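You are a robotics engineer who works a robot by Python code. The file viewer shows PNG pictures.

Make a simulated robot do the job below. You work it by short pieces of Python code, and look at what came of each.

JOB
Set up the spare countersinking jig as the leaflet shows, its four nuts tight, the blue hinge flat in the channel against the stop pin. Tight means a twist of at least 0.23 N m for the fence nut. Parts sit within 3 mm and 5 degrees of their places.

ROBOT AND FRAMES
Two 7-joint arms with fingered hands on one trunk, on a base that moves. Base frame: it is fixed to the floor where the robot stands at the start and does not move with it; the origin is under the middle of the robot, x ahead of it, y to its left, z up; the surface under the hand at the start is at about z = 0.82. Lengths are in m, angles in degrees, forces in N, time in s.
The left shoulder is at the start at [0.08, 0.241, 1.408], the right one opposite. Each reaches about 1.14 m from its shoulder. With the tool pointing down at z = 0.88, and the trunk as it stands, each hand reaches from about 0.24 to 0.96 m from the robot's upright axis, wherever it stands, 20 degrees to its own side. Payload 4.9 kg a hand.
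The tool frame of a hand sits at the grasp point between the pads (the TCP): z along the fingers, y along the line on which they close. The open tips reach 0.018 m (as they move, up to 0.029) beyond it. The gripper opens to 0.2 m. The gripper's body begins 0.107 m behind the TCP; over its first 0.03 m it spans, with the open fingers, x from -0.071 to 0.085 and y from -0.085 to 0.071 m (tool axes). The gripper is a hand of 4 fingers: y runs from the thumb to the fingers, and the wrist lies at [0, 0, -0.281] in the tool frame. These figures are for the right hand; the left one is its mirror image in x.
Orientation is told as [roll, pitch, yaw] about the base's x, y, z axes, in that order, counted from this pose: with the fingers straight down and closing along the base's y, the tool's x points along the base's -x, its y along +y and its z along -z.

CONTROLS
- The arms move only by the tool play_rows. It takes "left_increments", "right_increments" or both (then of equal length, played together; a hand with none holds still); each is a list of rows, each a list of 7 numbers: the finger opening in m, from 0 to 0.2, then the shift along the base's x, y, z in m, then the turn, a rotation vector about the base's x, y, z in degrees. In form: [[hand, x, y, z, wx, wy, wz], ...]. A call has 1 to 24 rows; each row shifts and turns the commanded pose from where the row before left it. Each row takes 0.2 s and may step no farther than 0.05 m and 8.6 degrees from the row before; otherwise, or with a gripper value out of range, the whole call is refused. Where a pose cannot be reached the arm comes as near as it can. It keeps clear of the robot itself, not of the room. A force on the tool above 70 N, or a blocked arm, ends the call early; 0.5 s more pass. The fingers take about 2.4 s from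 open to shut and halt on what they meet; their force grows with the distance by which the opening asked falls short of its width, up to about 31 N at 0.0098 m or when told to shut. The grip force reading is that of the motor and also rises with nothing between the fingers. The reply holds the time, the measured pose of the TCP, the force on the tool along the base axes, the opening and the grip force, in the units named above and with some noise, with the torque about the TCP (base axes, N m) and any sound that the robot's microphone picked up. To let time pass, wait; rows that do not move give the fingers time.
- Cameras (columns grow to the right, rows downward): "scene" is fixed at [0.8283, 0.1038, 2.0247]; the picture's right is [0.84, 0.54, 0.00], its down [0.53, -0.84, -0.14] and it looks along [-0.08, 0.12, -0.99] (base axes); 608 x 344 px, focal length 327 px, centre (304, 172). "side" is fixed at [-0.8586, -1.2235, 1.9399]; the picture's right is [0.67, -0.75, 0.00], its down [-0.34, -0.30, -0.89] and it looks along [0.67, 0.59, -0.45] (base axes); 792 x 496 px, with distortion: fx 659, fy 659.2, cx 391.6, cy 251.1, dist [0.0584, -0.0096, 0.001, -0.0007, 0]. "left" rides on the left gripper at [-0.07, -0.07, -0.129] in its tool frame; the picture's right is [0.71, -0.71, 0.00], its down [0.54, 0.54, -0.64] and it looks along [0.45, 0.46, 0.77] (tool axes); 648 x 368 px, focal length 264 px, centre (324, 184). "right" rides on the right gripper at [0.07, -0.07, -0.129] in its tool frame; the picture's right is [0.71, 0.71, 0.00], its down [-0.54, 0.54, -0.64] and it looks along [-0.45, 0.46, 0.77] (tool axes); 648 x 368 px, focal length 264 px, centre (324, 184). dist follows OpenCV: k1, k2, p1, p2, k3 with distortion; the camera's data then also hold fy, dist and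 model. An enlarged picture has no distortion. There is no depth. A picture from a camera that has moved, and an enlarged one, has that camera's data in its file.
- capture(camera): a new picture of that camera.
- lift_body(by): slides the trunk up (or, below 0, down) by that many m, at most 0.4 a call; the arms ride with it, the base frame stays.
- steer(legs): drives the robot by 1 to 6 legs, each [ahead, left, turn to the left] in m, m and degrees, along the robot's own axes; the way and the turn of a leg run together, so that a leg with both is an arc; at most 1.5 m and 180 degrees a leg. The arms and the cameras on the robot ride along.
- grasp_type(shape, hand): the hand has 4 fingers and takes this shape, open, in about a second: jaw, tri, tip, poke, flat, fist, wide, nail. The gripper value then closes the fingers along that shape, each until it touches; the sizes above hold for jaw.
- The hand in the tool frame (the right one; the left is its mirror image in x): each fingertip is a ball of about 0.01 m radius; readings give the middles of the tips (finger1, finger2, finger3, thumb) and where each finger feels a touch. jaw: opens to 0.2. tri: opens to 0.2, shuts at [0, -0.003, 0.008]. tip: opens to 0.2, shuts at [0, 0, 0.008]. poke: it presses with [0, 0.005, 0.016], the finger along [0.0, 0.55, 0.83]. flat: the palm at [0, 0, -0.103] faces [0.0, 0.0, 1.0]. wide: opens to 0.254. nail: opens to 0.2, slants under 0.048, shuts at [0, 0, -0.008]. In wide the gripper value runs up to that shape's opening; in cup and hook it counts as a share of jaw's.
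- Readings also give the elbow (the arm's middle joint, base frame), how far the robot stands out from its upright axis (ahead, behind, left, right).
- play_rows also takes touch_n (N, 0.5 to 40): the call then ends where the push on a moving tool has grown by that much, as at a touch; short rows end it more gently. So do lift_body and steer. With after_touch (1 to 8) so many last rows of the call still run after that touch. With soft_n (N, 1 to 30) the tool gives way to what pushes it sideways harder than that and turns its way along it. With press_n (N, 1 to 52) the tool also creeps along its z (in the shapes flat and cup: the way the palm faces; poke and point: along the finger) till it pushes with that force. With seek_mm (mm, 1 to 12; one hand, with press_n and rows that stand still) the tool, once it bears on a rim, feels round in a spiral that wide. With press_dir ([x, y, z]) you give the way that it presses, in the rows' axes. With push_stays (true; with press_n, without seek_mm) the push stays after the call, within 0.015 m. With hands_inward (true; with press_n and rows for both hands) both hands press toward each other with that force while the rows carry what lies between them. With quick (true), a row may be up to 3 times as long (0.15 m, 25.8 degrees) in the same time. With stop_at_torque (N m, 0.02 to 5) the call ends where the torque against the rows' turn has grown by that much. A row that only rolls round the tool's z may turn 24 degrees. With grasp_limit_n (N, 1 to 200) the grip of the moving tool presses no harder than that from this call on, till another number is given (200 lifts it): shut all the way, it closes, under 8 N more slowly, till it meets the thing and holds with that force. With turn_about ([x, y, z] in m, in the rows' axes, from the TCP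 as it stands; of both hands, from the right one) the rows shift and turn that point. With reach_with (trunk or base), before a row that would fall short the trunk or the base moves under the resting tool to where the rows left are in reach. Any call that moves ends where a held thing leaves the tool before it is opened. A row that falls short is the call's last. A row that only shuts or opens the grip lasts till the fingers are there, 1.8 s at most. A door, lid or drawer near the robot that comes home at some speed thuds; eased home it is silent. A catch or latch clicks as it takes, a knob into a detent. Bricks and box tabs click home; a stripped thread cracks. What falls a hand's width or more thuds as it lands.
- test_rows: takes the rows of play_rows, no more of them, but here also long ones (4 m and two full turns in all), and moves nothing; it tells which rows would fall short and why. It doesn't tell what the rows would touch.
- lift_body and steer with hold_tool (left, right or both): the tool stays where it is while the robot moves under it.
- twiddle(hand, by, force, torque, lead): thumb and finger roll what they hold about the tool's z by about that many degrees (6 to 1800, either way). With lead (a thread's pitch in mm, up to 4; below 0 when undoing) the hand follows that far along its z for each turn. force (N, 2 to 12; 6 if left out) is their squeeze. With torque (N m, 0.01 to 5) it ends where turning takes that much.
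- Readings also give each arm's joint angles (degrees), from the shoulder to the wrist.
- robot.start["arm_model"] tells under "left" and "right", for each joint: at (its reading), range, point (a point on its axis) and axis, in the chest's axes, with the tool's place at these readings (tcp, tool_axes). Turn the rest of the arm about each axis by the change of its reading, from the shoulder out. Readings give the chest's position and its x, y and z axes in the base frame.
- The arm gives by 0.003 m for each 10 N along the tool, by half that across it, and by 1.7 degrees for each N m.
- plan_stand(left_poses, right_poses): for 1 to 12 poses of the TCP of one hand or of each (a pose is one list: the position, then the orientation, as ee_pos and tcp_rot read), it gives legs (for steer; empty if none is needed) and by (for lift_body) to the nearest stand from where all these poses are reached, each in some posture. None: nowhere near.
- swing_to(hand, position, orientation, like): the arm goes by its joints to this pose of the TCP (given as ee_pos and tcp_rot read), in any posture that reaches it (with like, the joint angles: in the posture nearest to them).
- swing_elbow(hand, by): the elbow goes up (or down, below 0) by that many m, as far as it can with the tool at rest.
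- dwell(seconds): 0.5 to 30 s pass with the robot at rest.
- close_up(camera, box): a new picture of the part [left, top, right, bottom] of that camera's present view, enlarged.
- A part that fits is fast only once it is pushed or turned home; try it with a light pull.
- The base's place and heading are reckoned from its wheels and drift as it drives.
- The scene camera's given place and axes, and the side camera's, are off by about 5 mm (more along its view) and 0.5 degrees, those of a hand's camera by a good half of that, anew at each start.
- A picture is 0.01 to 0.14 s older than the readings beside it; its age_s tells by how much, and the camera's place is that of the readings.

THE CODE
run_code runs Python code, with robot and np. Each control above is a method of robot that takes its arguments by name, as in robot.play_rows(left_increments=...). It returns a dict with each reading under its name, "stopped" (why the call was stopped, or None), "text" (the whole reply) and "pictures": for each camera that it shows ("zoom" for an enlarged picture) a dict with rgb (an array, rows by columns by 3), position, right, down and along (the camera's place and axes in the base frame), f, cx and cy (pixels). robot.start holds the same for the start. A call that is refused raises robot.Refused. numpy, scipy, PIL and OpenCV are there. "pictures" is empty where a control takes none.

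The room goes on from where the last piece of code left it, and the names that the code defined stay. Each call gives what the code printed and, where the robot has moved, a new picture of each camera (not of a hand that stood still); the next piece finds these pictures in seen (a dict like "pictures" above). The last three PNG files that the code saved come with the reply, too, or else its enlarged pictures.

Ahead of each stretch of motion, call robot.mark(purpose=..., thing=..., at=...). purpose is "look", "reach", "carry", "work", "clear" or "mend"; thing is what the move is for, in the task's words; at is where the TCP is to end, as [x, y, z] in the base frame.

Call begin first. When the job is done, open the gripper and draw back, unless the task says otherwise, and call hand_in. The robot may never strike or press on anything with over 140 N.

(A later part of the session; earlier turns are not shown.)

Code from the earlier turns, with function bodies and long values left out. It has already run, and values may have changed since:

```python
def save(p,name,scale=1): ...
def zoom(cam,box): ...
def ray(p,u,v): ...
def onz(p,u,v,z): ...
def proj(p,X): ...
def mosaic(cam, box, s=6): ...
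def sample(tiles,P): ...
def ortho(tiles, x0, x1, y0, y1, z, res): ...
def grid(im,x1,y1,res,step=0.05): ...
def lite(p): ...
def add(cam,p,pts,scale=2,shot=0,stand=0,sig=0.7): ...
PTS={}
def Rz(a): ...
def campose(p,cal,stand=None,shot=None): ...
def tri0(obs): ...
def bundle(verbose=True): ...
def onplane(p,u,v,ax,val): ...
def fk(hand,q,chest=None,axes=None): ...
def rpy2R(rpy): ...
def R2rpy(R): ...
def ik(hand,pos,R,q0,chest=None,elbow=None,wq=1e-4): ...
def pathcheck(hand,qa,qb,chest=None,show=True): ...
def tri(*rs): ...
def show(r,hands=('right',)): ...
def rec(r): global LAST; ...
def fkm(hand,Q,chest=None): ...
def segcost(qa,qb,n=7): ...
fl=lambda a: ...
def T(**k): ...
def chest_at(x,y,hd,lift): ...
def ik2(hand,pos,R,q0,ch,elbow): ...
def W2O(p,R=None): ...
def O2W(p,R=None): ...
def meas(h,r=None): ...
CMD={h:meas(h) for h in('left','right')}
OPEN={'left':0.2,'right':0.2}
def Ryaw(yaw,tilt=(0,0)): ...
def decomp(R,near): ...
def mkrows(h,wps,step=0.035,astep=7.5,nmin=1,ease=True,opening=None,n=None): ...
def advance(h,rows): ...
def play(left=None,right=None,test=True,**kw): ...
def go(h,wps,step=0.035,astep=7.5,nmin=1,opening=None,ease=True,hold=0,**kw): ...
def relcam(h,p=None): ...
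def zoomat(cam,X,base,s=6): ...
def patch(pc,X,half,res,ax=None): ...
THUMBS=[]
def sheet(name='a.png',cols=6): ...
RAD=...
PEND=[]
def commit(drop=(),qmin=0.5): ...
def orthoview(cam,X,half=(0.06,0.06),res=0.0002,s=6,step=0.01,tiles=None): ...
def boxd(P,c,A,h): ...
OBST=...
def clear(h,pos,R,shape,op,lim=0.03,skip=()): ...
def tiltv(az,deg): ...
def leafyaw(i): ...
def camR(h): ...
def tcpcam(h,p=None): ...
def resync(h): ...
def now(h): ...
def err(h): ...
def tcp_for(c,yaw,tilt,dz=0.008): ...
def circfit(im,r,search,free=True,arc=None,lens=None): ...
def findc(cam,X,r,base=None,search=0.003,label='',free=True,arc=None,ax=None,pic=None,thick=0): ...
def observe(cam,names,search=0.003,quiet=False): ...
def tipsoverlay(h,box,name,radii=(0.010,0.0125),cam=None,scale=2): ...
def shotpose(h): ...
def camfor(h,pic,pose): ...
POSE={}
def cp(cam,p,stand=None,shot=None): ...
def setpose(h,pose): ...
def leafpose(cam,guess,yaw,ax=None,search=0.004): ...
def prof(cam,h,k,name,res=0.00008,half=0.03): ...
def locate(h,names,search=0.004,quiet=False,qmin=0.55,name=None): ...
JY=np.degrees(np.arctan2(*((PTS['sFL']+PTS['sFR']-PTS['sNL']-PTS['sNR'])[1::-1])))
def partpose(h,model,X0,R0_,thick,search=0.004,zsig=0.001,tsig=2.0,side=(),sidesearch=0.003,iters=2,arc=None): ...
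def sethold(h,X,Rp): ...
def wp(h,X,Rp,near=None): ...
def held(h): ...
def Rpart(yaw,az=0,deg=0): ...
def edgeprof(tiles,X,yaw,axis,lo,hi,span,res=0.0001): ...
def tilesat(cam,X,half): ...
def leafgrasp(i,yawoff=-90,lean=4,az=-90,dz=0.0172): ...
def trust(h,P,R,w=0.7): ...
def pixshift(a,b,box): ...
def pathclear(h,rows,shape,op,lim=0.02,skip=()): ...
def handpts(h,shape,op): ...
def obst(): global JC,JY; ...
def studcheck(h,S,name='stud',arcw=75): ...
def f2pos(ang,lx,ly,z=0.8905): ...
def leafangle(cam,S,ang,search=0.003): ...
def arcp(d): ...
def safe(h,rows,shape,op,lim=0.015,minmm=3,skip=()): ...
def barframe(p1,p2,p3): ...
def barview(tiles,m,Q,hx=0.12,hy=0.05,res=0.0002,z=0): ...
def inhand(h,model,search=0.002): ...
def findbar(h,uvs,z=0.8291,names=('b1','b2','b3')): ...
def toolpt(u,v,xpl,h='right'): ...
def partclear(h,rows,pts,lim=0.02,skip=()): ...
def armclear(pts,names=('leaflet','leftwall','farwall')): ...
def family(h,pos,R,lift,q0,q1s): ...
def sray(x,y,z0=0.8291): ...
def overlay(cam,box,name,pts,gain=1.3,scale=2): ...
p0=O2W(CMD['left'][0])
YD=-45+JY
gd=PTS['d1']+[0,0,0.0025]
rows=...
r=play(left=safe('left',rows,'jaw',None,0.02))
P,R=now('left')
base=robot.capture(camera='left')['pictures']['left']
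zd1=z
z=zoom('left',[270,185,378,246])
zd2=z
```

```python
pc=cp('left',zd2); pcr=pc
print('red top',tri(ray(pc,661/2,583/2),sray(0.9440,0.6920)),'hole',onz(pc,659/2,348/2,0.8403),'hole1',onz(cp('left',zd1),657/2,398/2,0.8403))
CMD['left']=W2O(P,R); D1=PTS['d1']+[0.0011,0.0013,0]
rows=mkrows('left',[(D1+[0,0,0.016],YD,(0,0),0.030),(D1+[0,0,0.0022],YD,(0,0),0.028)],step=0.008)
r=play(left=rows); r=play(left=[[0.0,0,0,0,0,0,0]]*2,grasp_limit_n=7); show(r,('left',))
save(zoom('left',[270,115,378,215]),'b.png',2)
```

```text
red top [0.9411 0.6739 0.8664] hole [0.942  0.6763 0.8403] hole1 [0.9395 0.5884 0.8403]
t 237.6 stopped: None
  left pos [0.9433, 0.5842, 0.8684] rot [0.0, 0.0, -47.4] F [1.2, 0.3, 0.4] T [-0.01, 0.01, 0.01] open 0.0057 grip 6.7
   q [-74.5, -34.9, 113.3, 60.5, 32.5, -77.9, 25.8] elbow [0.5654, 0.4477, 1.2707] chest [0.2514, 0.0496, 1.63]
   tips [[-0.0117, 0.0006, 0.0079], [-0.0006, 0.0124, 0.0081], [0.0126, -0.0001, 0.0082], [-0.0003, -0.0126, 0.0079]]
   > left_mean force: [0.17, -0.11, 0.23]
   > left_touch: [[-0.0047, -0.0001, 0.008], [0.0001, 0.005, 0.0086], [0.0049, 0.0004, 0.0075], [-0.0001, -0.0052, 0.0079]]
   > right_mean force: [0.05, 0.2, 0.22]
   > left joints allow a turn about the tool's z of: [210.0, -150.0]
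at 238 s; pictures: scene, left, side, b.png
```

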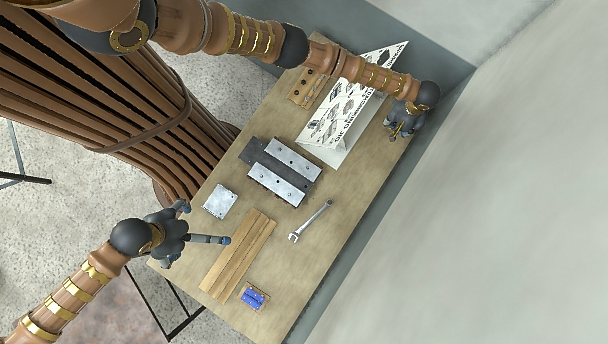

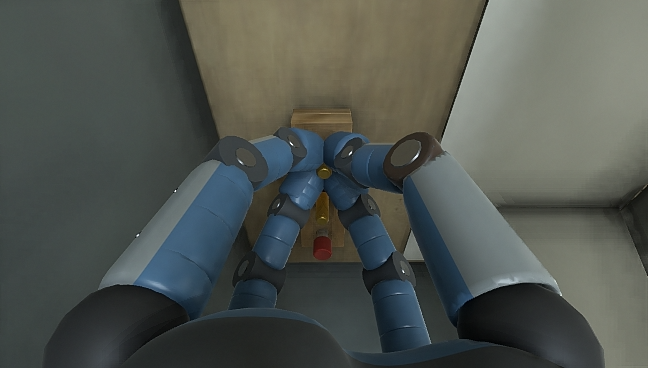

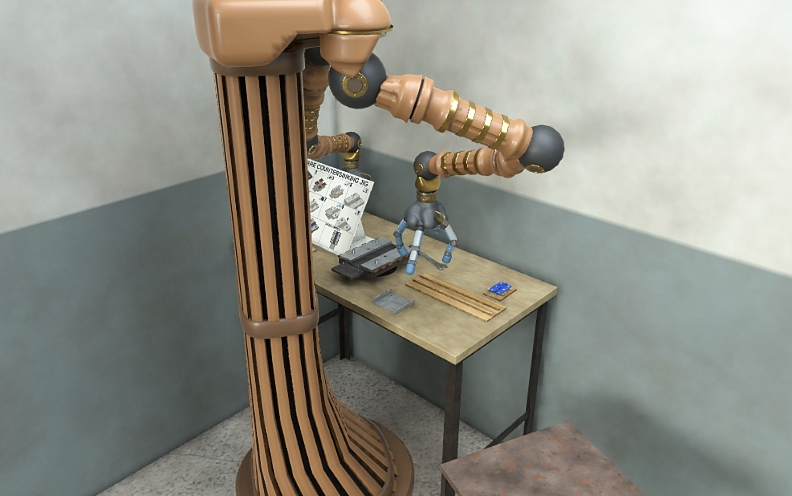

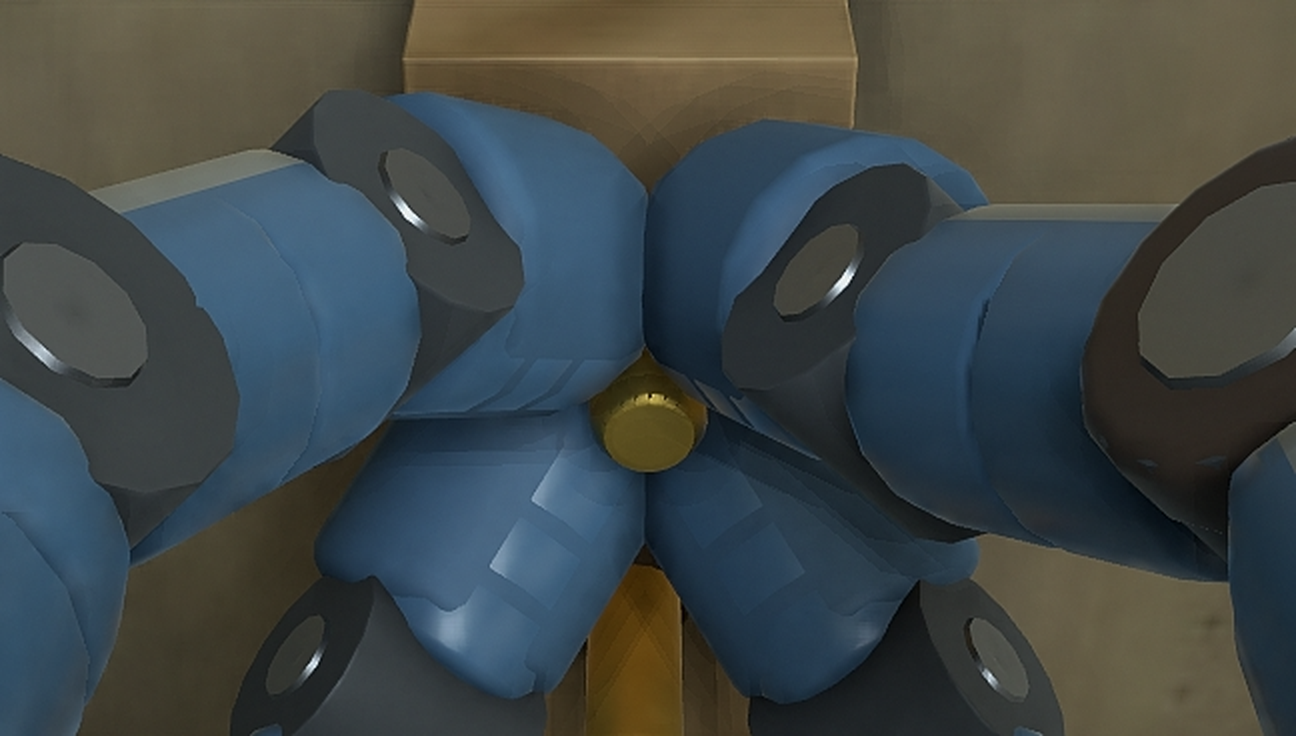

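```python
HL=np.r_[(PTS['hL'][:2]+PTS['bL2'][:2])/2,0.8776]
robot.mark(purpose='carry',thing='brass dowel',at=fl(W2O(HL+[0,0,0.022])))
p0=O2W(CMD['left'][0])
r=play(left=[[0,0,0,dz,0,0,0] for dz in(0.003,0.006,0.009,0.010,0.008)]); show(r,('left',))
if r['stopped'] is None:
    rows=mkrows('left',[(p0+[-0.005,-0.04,0.075],None,None),((0.92,0.40,0.96),None,None),((0.865,0.265,0.965),None,None),((0.74,0.235,0.96),None,None),(HL+[0,-0.003,0.062],None,None),(HL+[0,0,0.052],None,None)],step=0.04,ease='soft',opening=0.0)
    r=play(left=safe('left',rows,'jaw',0.005,0.025)); show(r,('left',))
    save(zoom('side',[345,225,400,265]),'b.png',1.5); save(zoom('right',[270,240,378,301]),'c.png',2)
```

```text
t 239.1 stopped: None
  left pos [0.9429, 0.5847, 0.9051] rot [0.0, -0.1, -47.3] F [0.9, -0.3, -0.2] T [0.0, -0.01, 0.0] open 0.0057 grip 7.0
   q [-71.6, -35.1, 112.3, 67.0, 32.4, -83.0, 27.1] elbow [0.5525, 0.4552, 1.2716] chest [0.251, 0.0496, 1.63]
   tips [[-0.0117, 0.0006, 0.0079], [-0.0006, 0.0124, 0.0081], [0.0126, -0.0001, 0.0082], [-0.0003, -0.0126, 0.0079]]
   > left_touch: [[-0.0051, 0.0007, 0.008], [0.0003, 0.0051, 0.0097], [0.0044, 0.0001, 0.0076], [0.0, -0.0055, 0.0071]]
   > left joints allow a turn about the tool's z of: [220.0, -150.0]
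clearance {('farwall', 'palm'): (17.3, 0), ('d1', 'tip'): (24.2, 0), ('leaflet', 'palm'): (19.6, 11), ('leaflet', 'finger'): (20.2, 16)}
t 243.0 stopped: None
  left pos [0.6844, 0.2525, 0.9297] rot [-0.2, 0.5, -47.3] F [-0.4, -0.5, -0.6] T [-0.02, 0.01, 0.0] open 0.0057 grip 7.4
   q [-21.5, -40.3, 33.1, 123.1, 20.7, -88.2, 70.8] elbow [0.3139, 0.4325, 1.2688] chest [0.2498, 0.0462, 1.63]
   tips [[-0.0117, 0.0006, 0.0079], [-0.0006, 0.0124, 0.0081], [0.0126, -0.0001, 0.0082], [-0.0003, -0.0126, 0.0079]]
   > left_touch: [[-0.0045, 0.0002, 0.0077], [0.0, 0.0056, 0.0083], [0.0049, -0.0004, 0.0081], [0.0006, -0.0047, 0.0072]]
   > left joints allow a turn about the tool's z of: [280.0, -90.0]
at 243 s; pictures: scene, left, side, b.png, c.png
```

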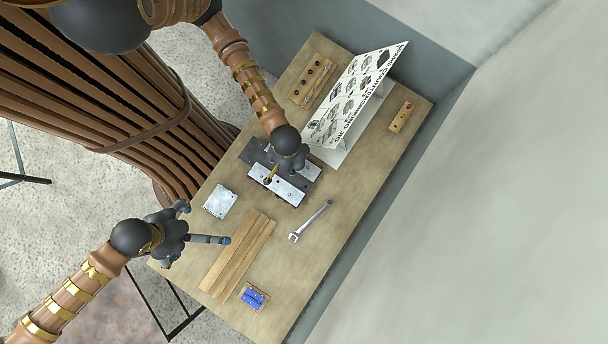

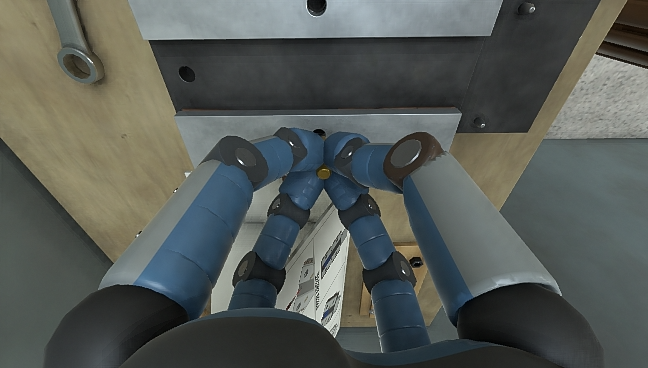

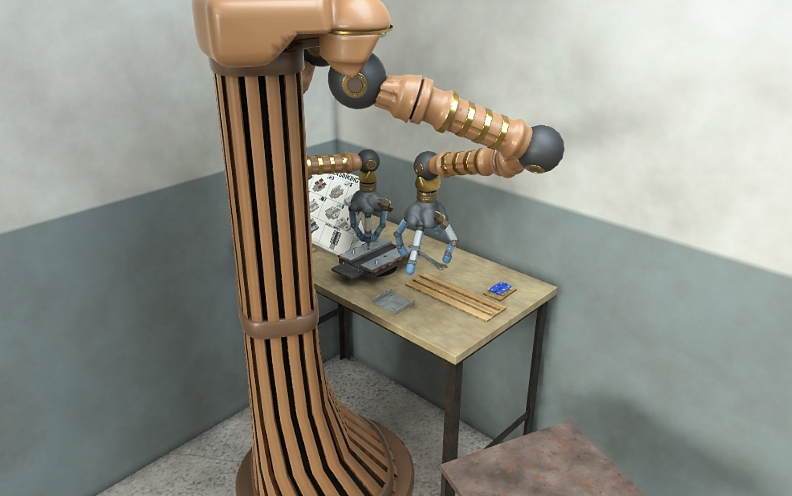

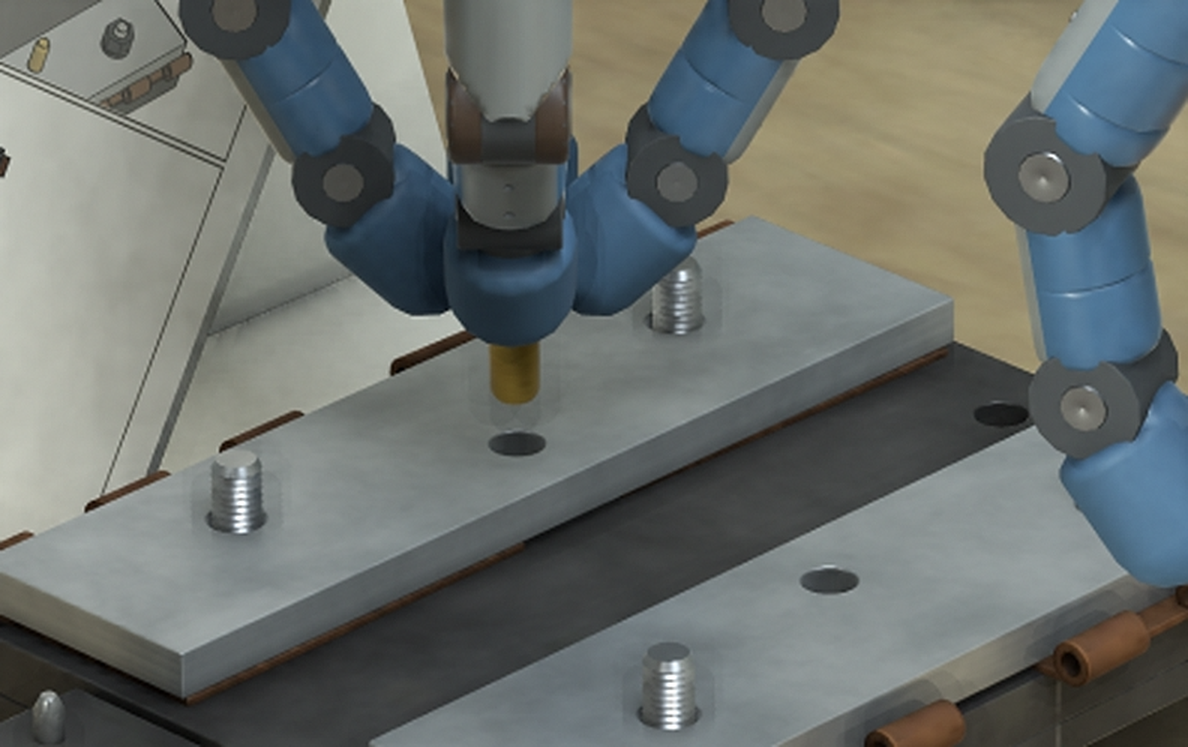

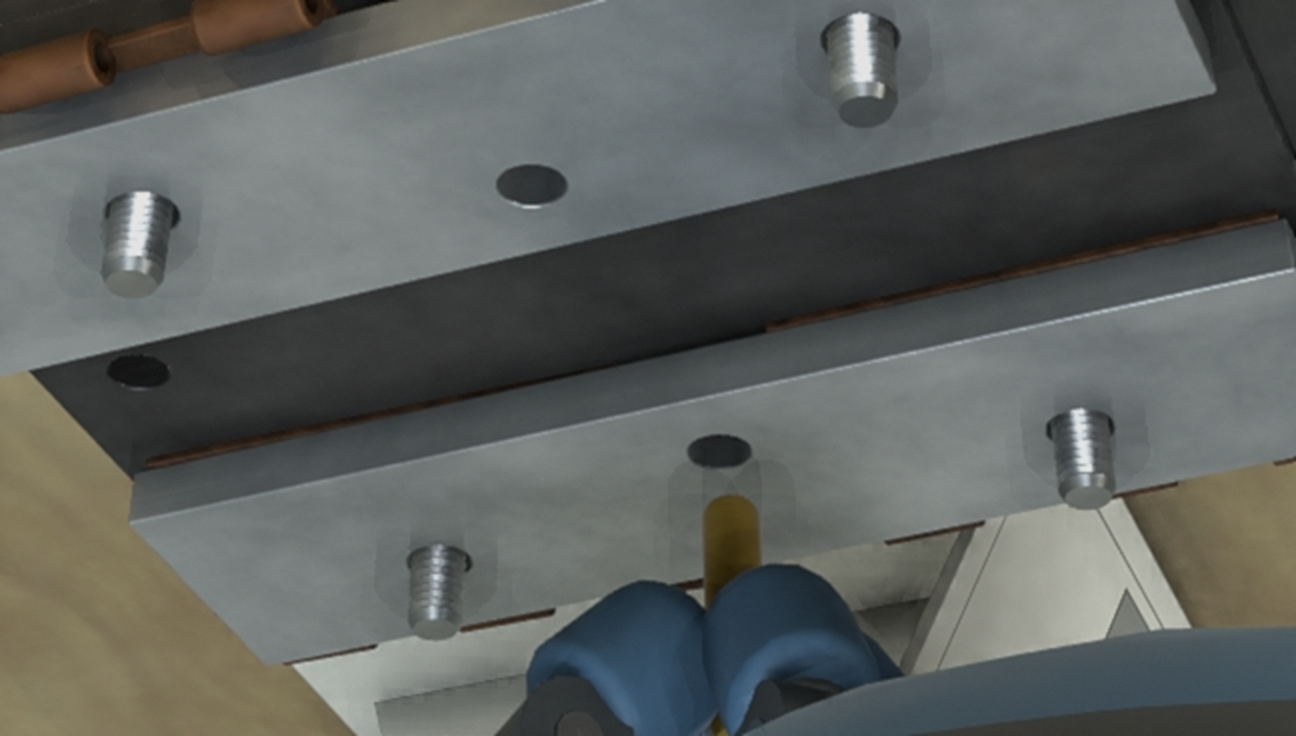

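```python
THUMBS.clear(); P,R=locate('left',['hS','bR2','bL2'],search=0.004); PEND.clear(); sheet('a.png')
print('axis at the tip - hole',(P+R@[0,0,0.042]-HL)*1000)
def pinoverlay(cam,box,name,P,R,L,ref,rad=0.005,extra=()):
    "draw the predicted pin end, shifted by the error seen at the reference hole"
    base=robot.capture(camera=cam)['pictures'][cam]; f=findc(cam,PTS[ref],RAD[ref],base,0.004,ref); e=f['X']-PTS[ref]; print(cam,'ref error',e*1000,f['q'])
    th=np.linspace(0,6.28,24); ring=lambda c,r_:c+r_*np.stack([np.cos(th),np.sin(th),0*th],1)@(R.T if False else np.eye(3))
    overlay(cam,box,name,[(ring(P+R@[0,0,L-0.0015]+e,rad),(255,0,0)),(ring(P+R@[0,0,L-0.012]+e,rad),(255,255,0)),(ring(PTS[ref]+e,RAD[ref]),(0,255,0))],1.2)
pinoverlay('side',[358,238,380,256],'b.png',P,R,0.042,'bL2'); pinoverlay('right',[316,268,346,292],'c.png',P,R,0.042,'bL2')
```

```text
locate [('hS', 0.72), ('bR2', 0.61)] P [0.6805 0.2534 0.9308] -cmd [-2.54 -3.17  1.2 ] shot [ 0.15 -0.99  1.4 ] sd [0.23 0.22 0.41] res [-0.3  0.5  0.2 -0.5]
axis at the tip - hole [-2.9886 -3.0356 11.201 ]
side ref error [-0.5515 -0.7234  0.    ] 0.8472222222222222
right ref error [2.8434 1.729  0.    ] 0.8194444444444444
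at 243 s; pictures: a.png, b.png, c.png
```

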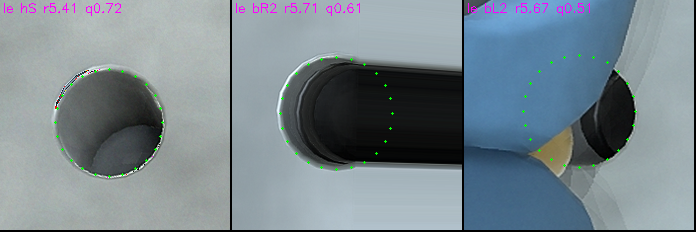

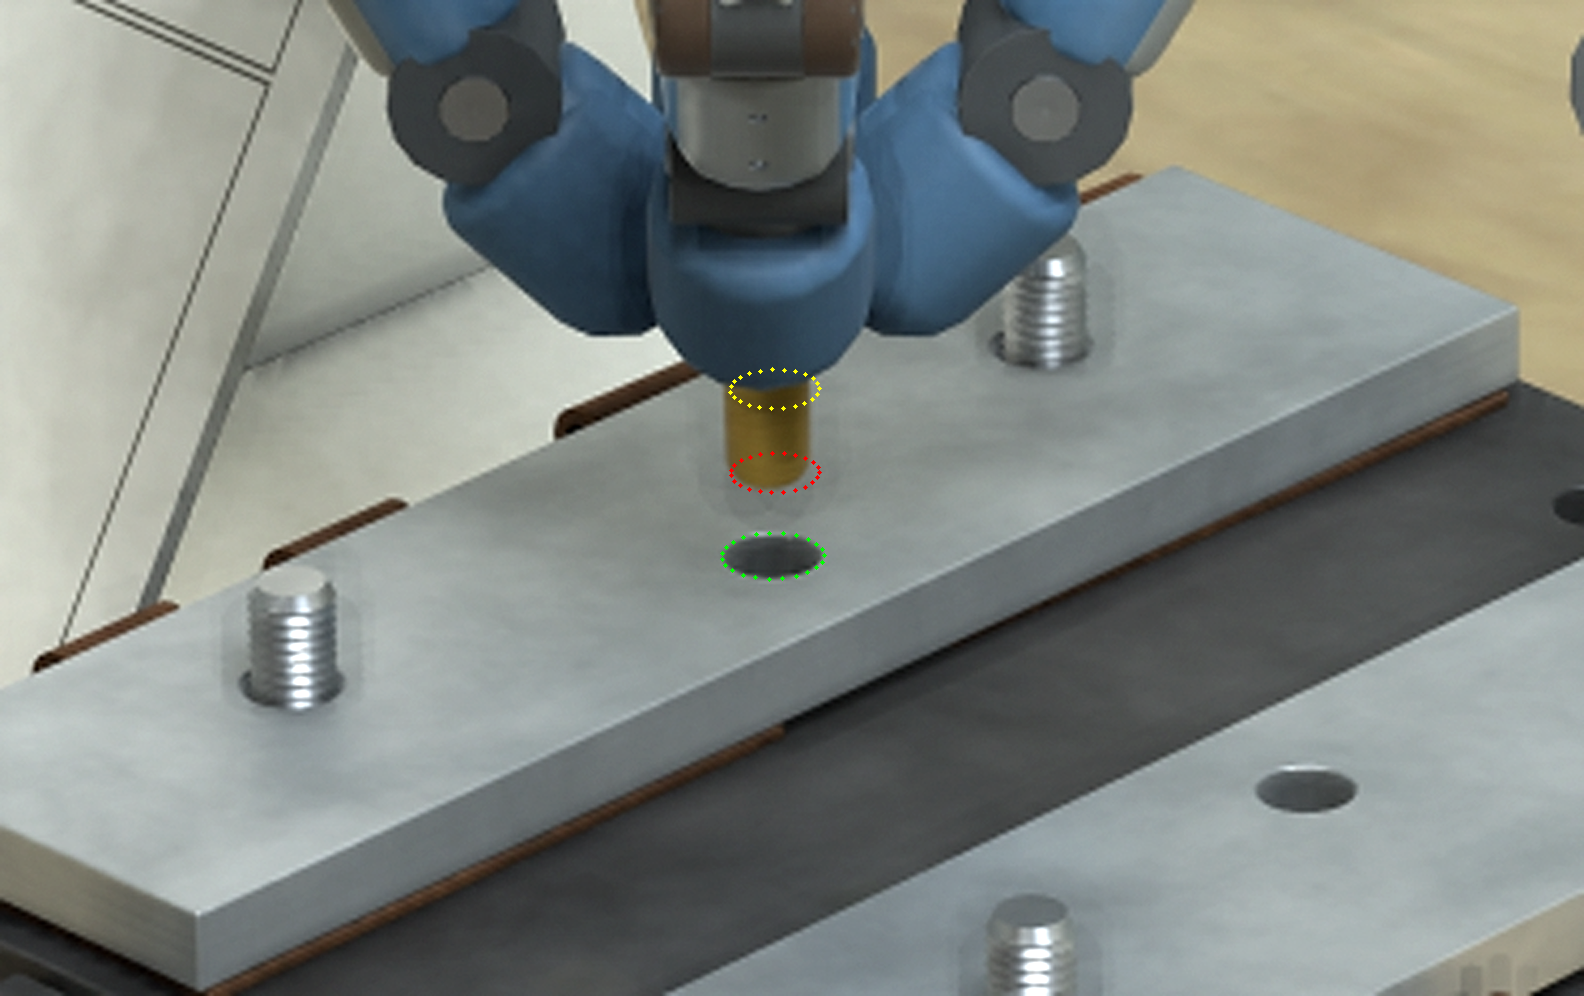

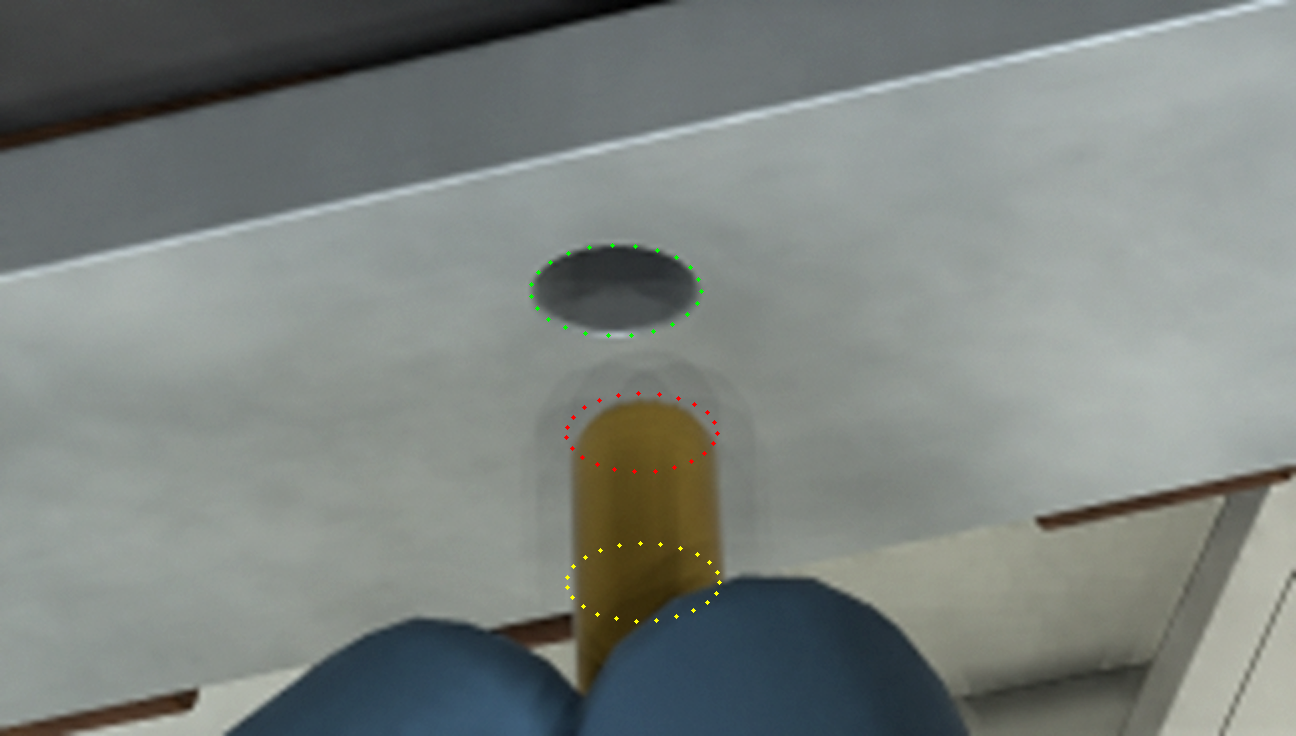

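```python
CMD['left']=W2O(P,R)
r=go('left',[(HL+[0.0002,-0.0004,0.0445],YD,(0,0))],nmin=3,opening=0.0)
THUMBS.clear(); P,R=locate('left',['hS','bR2'],search=0.004); PEND.clear(); THUMBS.clear()
e=P+R@[0,0,0.041]-HL+[-0.0002,0.0004,0]; print('tip - hole',e*1000)
if np.abs(e[:2]).max()<0.002:
    CMD['left']=W2O(P,R); dz=P[2]-0.8995
    n=int(np.ceil((dz-0.001)/0.003))
    rows=[[0,-0.7*e[0],-0.7*e[1],-0.001,0,0,0]]+[[0,0,0,-(dz-0.001)/n,0,0,0]]*n
    r=play(left=rows,touch_n=4); show(r,('left',))
save(zoom('side',[345,225,400,265]),'b.png',1.5)
```

```text
locate [('hS', 0.57)] P [0.6839 0.2569 0.9217] -cmd [ 0.58  0.64 -0.43] shot [ 0.44 -1.51 -0.12] sd [0.47 0.34 0.8 ] res [-0.1 -0.2]
tip - hole [0.6434 0.6832 3.075 ]
t 246.3 stopped: None
  left pos [0.6868, 0.2568, 0.8993] rot [0.3, -0.1, -47.3] F [0.3, -0.5, -0.3] T [-0.02, 0.01, 0.02] open 0.0057 grip 7.6
   q [-21.0, -39.8, 31.9, 118.9, 19.5, -83.6, 69.8] elbow [0.313, 0.4282, 1.2626] chest [0.2493, 0.046, 1.63]
   tips [[-0.0117, 0.0006, 0.0079], [-0.0006, 0.0124, 0.0081], [0.0126, -0.0001, 0.0082], [-0.0003, -0.0126, 0.0079]]
   > left_touch: [[-0.0049, 0.0005, 0.0092], [0.0001, 0.0043, 0.0087], [0.0049, 0.0002, 0.0083], [-0.0002, -0.0055, 0.008]]
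   > left joints allow a turn about the tool's z of: [290.0, -90.0]
at 246 s; pictures: scene, left, side, b.png
```

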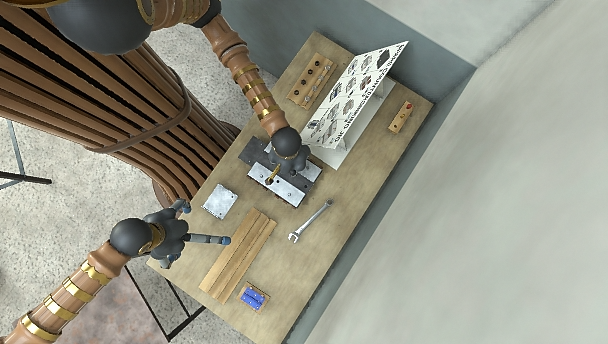

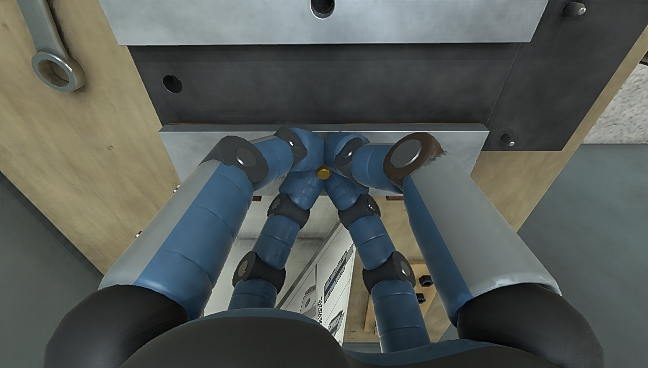

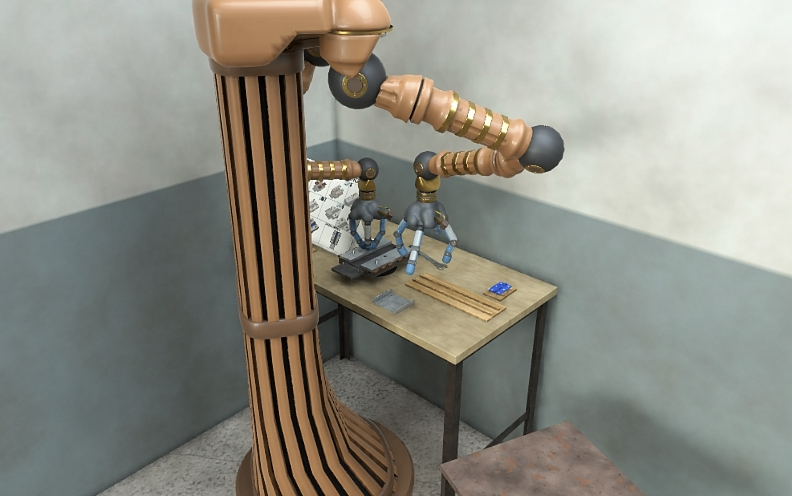

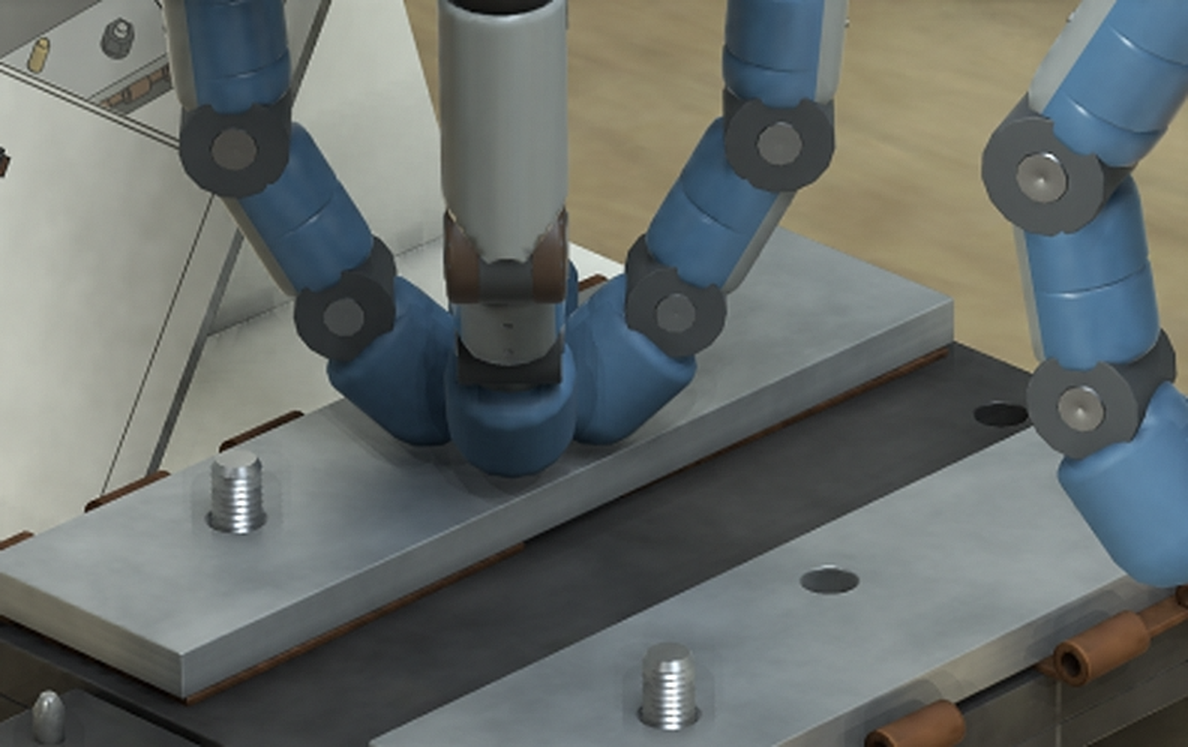

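```python
robot.mark(purpose='clear',thing='brass dowel',at=fl(CMD['left'][0]+[0,0,0.03]))
r=play(left=[[0.03,0,0,0,0,0,0]]); show(r,('left',))
def topz(cam,XY,rad,zs):
    "height of a pin's top from one camera, given its place"
    base=robot.capture(camera=cam)['pictures'][cam]; f=findc(cam,np.r_[XY[:2],zs],rad,base,0.005,'top'); o=f['pc']['position']; d=f['X']-o
    t=((XY[:2]-o[:2])@d[:2])/(d[:2]@d[:2]); return o[2]+t*d[2],f['q']
THUMBS.clear(); P,R=locate('left',['hS','bR2'],search=0.004); PEND.clear()
print(topz('left',PTS['hL'],0.0036,0.891)); sheet('a.png')
save(zoom('left',[270,115,378,215]),'b.png',2)
```

```text
t 247.6 stopped: None
  left pos [0.6867, 0.2573, 0.8993] rot [0.4, -0.1, -47.3] F [0.0, 0.5, -0.7] T [0.01, 0.0, -0.03] open 0.0296 grip 0.0
   q [-21.0, -39.9, 31.9, 118.9, 19.5, -83.6, 69.8] elbow [0.313, 0.4282, 1.2626] chest [0.2493, 0.0461, 1.63]
   tips [[-0.0247, 0.0006, 0.0081], [-0.0002, 0.0246, 0.0076], [0.025, -0.0004, 0.0079], [0.0003, -0.0241, 0.0078]]
   > left_mean force: [0.13, -0.25, 0.26]
   > right_mean force: [0.35, -0.04, -0.43]
   > left joints allow a turn about the tool's z of: [290.0, -90.0]
locate [('hS', 0.6), ('bR2', 0.6)] P [0.6833 0.2575 0.9   ] -cmd [-0.09  1.08  0.46] shot [ 1.13 -0.77  0.56] sd [0.21 0.19 0.36] res [-0.6 -0.7  0.4  0.6]
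(np.float64(0.8942099674499391), 0.5555555555555556)
at 248 s; pictures: scene, left, side, a.png, b.png
```

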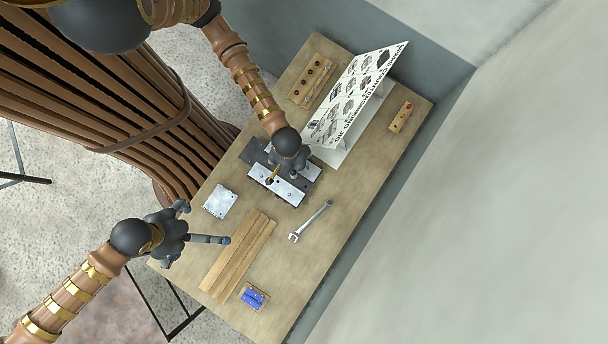

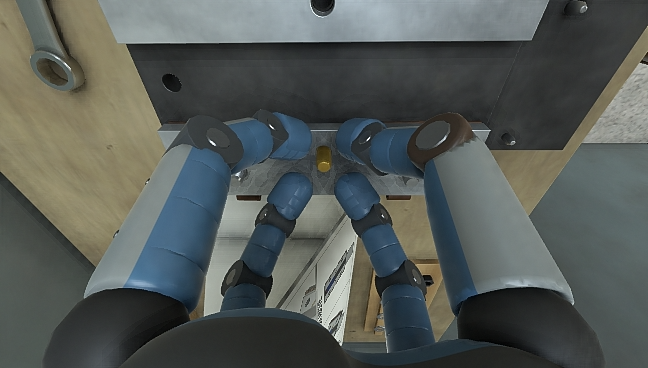

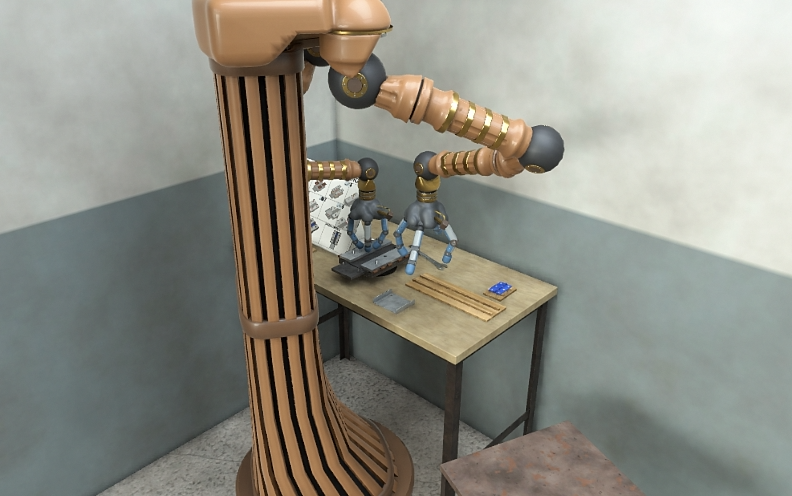

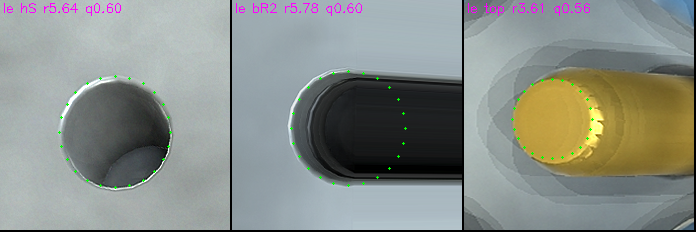

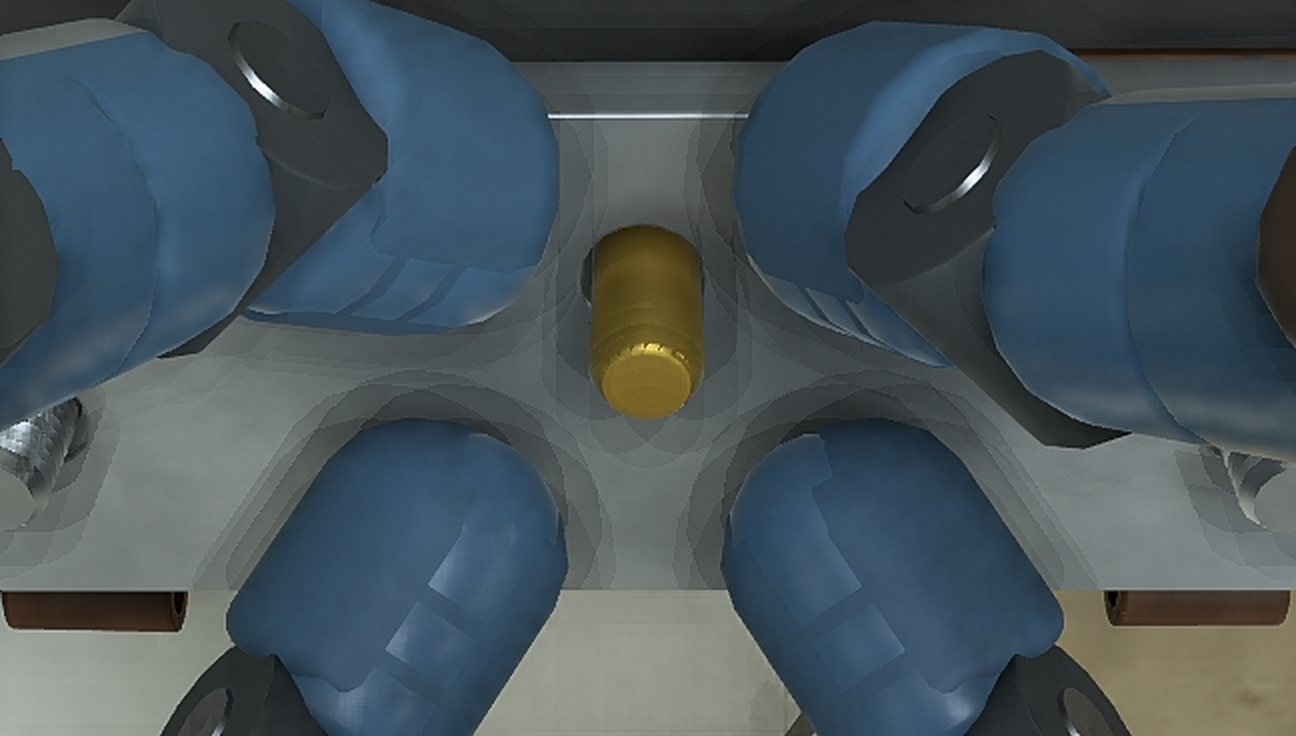

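```python
trust('left',P,R,0.7); THUMBS.clear()
OBST['dL']=(np.r_[PTS['hL'][:2],0.885],np.eye(3),np.array([0.0048,0.0048,0.009])); OBST.pop('d1')
D2=np.array([0.9400,0.6325,0.866]); OBST['red']=(np.array([0.9415,0.6755,0.853]),np.eye(3),np.array([0.007,0.007,0.0135]))
p0=O2W(CMD['left'][0])
robot.mark(purpose='reach',thing='brass dowel',at=fl(W2O(D2+[0,0,0.002])))
rows=mkrows('left',[(p0+[0,0,0.028],YD,(0,0),0.03),((0.74,0.235,0.955),None,None),((0.865,0.265,0.96),None,None),((0.922,0.42,0.955),None,None),(D2+[-0.003,-0.035,0.055],None,None),(D2+[-0.002,0,0.026],None,None)],step=0.042,ease='soft')
r=play(left=safe('left',rows,'jaw',None,0.02)); show(r,('left',))
print(armclear(fk('left',r['left_joint angles'],r['chest position'],r['chest axes'])[2]))
POSE.pop('left',None); P,R=now('left'); base=robot.capture(camera='left')['pictures']['left']
f=findc('left',D2,0.0036,base,0.005,'d2'); print(f['X'],f['r'],f['q'],'in tool',R.T@(f['X']-P)*1000); sheet()
```

```text
clearance {('dL', 'tip'): (6.1, 0), ('barL', 'tip'): (10.3, 0), ('leaves', 'tip'): (14.0, 0), ('leaflet', 'finger'): (14.8, 1), ('leaflet', 'palm'): (19.9, 5), ('farwall', 'palm'): (19.1, 15), ('d2', 'tip'): (12.7, 17), ('red', 'tip'): (14.4, 17)}
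t 251.6 stopped: None
  left pos [0.9461, 0.6306, 0.8936] rot [0.0, -0.2, -47.4] F [-0.3, -0.2, -0.6] T [0.0, 0.0, -0.01] open 0.0299 grip 0.2
   q [-74.6, -39.5, 113.4, 57.0, 36.8, -77.7, 22.9] elbow [0.5784, 0.4748, 1.2954] chest [0.2507, 0.0496, 1.6301]
   tips [[-0.0247, 0.0006, 0.0081], [-0.0002, 0.0246, 0.0076], [0.025, -0.0004, 0.0079], [0.0003, -0.0241, 0.0078]]
   > left joints allow a turn about the tool's z of: [210.0, -160.0]
{'leaflet': 84, 'leftwall': 98, 'farwall': 40}
[0.937  0.6332 0.866 ] 0.0036251261478619187 0.4861111111111111 in tool [-0.4014 -0.8094 26.3242]
at 252 s; pictures: scene, left, side, a.png
```

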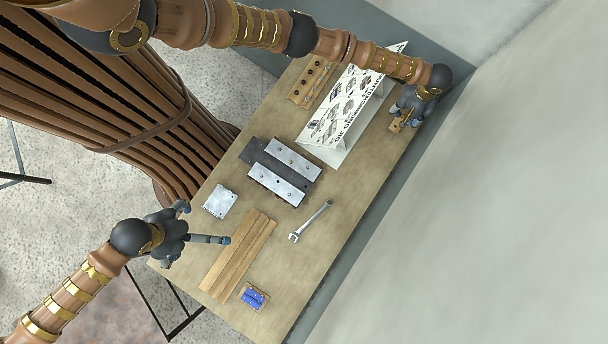

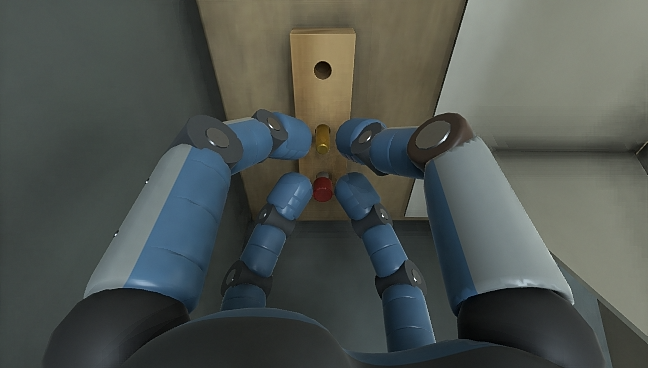

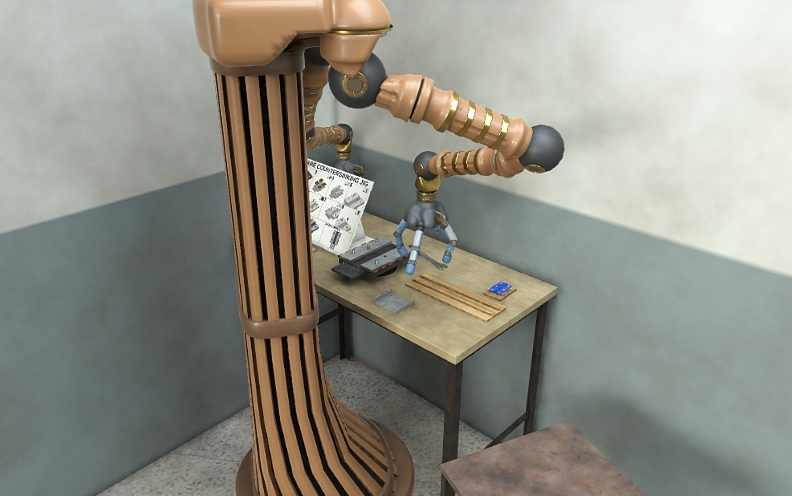

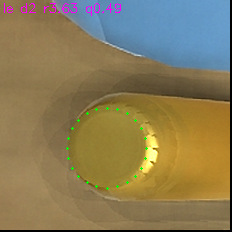

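```python
CMD['left']=W2O(P,R); D2=f['X'].copy()
rows=mkrows('left',[(D2+[0,0,0.016],YD,(0,0),0.030),(D2+[0,0,0.0017],YD,(0,0),0.028)],step=0.008)
r=play(left=rows+[[0.0,0,0,0,0,0,0]]*2,grasp_limit_n=7); show(r,('left',))
HR=np.r_[PTS['hR'][:2],0.8776]; OBST.pop('d2')
if 0.003<r['left_opening']<0.011 and r['left_finger_force']>4:
    robot.mark(purpose='carry',thing='brass dowel',at=fl(W2O(HR+[0,0,0.022])))
    p0=O2W(CMD['left'][0])
    lift=[[0,0,0,dz,0,0,0] for dz in(0.003,0.006,0.009,0.011)]; advance('left',lift)
    rows=mkrows('left',[(p0+[-0.002,-0.012,0.055],None,None),(p0+[-0.008,-0.08,0.085],None,None),((0.92,0.40,0.96),None,None),((0.865,0.255,0.96),None,None),((0.74,0.19,0.955),None,None),(HR+[0.0025,0.003,0.047],None,None)],step=0.042,ease=True,opening=0.0)
    safe('left',rows,'jaw',0.005,0.025); CMD['left']=(CMD['left'][0]-[0,0,0.029],CMD['left'][1])
    print(len(rows)); r=play(left=lift+rows); show(r,('left',))
    THUMBS.clear(); P,R=locate('left',['hS','sNR','sFR','bR2'],search=0.005); PEND.clear(); sheet('a.png')
    print('axis at the tip - hole',(P+R@[0,0,0.041]-HR)*1000)
    pinoverlay('side',[370,246,392,264],'b.png',P,R,0.041,'bR2',0.00475); pinoverlay('right',[300,244,336,272],'c.png',P,R,0.041,'bR2',0.00475)
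```

```text
t 254.4 stopped: None
  left pos [0.9457, 0.6284, 0.8683] rot [0.1, -0.1, -47.4] F [-0.6, -0.2, 1.0] T [0.01, 0.0, -0.01] open 0.0008 grip 4.6
   q [-76.8, -39.6, 113.4, 52.2, 37.5, -73.9, 22.1] elbow [0.5885, 0.4692, 1.2952] chest [0.2507, 0.0495, 1.6301]
   tips [[-0.0132, -0.001, 0.0093], [0.0, 0.0131, 0.0104], [0.0115, 0.0004, 0.0093], [0.0003, -0.011, 0.009]]
   > left_mean force: [0.03, -0.2, 1.43]
   > left_touch: [[-0.0045, 0.0009, 0.0086], [0.0, 0.006, 0.0084], [0.0045, 0.0009, 0.0088], [0.0004, -0.0036, 0.0087]]
   > right_mean force: [0.14, -0.3, 0.17]
   > left joints allow a turn about the tool's z of: [200.0, -160.0]
at 254 s; pictures: scene, left, side
```

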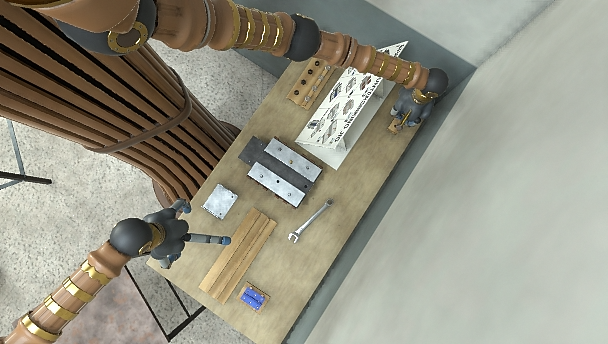

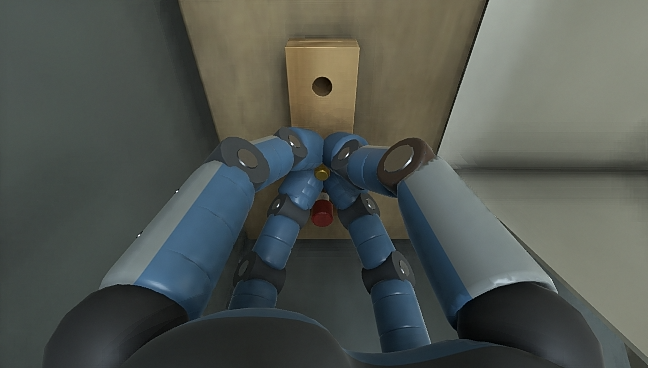

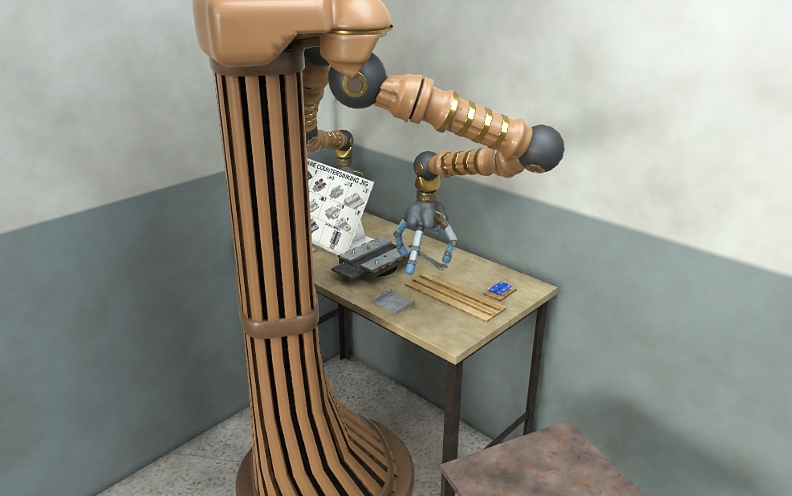

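```python
robot.mark(purpose='carry',thing='brass dowel',at=fl(W2O(HR+[0,0,0.022])))
p0=O2W(CMD['left'][0])
lift=[[0,0,0,dz,0,0,0] for dz in(0.003,0.006,0.009,0.011)]; advance('left',lift)
rows=mkrows('left',[(p0+[-0.002,-0.012,0.055],None,None),(p0+[-0.008,-0.08,0.085],None,None),((0.92,0.40,0.96),None,None),((0.865,0.255,0.96),None,None),((0.74,0.19,0.955),None,None),(HR+[0.002,0.002,0.049],None,None)],step=0.042,ease=True,opening=0.0)
safe('left',rows,'jaw',0.005,0.025); CMD['left']=(CMD['left'][0]-[0,0,0.029],CMD['left'][1])
print(len(rows)); r=play(left=lift+rows); show(r,('left',))
THUMBS.clear(); P,R=locate('left',['hS','sNR','sFR','bR2'],search=0.005); PEND.clear(); sheet('a.png')
print('axis at the tip - hole',(P+R@[0,0,0.041]-HR)*1000)
pinoverlay('side',[370,246,392,264],'b.png',P,R,0.041,'bR2',0.00475); pinoverlay('right',[300,244,336,272],'c.png',P,R,0.041,'bR2',0.00475)
```

```text
clearance {('farwall', 'palm'): (21.4, 0)}
16
t 259.0 stopped: None
  left pos [0.6856, 0.1718, 0.9272] rot [0.1, -0.1, -47.4] F [0.1, 0.1, -1.4] T [0.01, -0.02, 0.0] open 0.0003 grip 5.2
   q [-27.4, -36.2, 28.0, 123.0, 15.9, -89.9, 80.7] elbow [0.3498, 0.4177, 1.247] chest [0.2481, 0.0472, 1.6296]
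   tips [[-0.0132, -0.001, 0.0093], [0.0003, 0.0141, 0.0098], [0.012, 0.0002, 0.0084], [0.0003, -0.011, 0.009]]
   > left_touch: [[-0.0047, 0.0012, 0.0087], [-0.0002, 0.0068, 0.0099], [0.0054, 0.0018, 0.0093], [0.0001, -0.0021, 0.0092]]
   > left joints allow a turn about the tool's z of: [300.0, -110.0]
locate [('sNR', 0.85), ('sFR', 0.9)] P [0.683  0.1727 0.9269] -cmd [ 0.51 -1.69  0.3 ] shot [ 0.15 -0.93  0.14] sd [0.23 0.23 0.28] res [ 0.1  0.4 -0.1 -0.5]
axis at the tip - hole [2.6115 0.3259 8.2994]
side ref error [-0.2863 -0.1619  0.    ] 0.8055555555555556
right ref error [2.9809 1.0012 0.    ] 0.8472222222222222
at 259 s; pictures: scene, left, side, a.png, b.png, c.png
```

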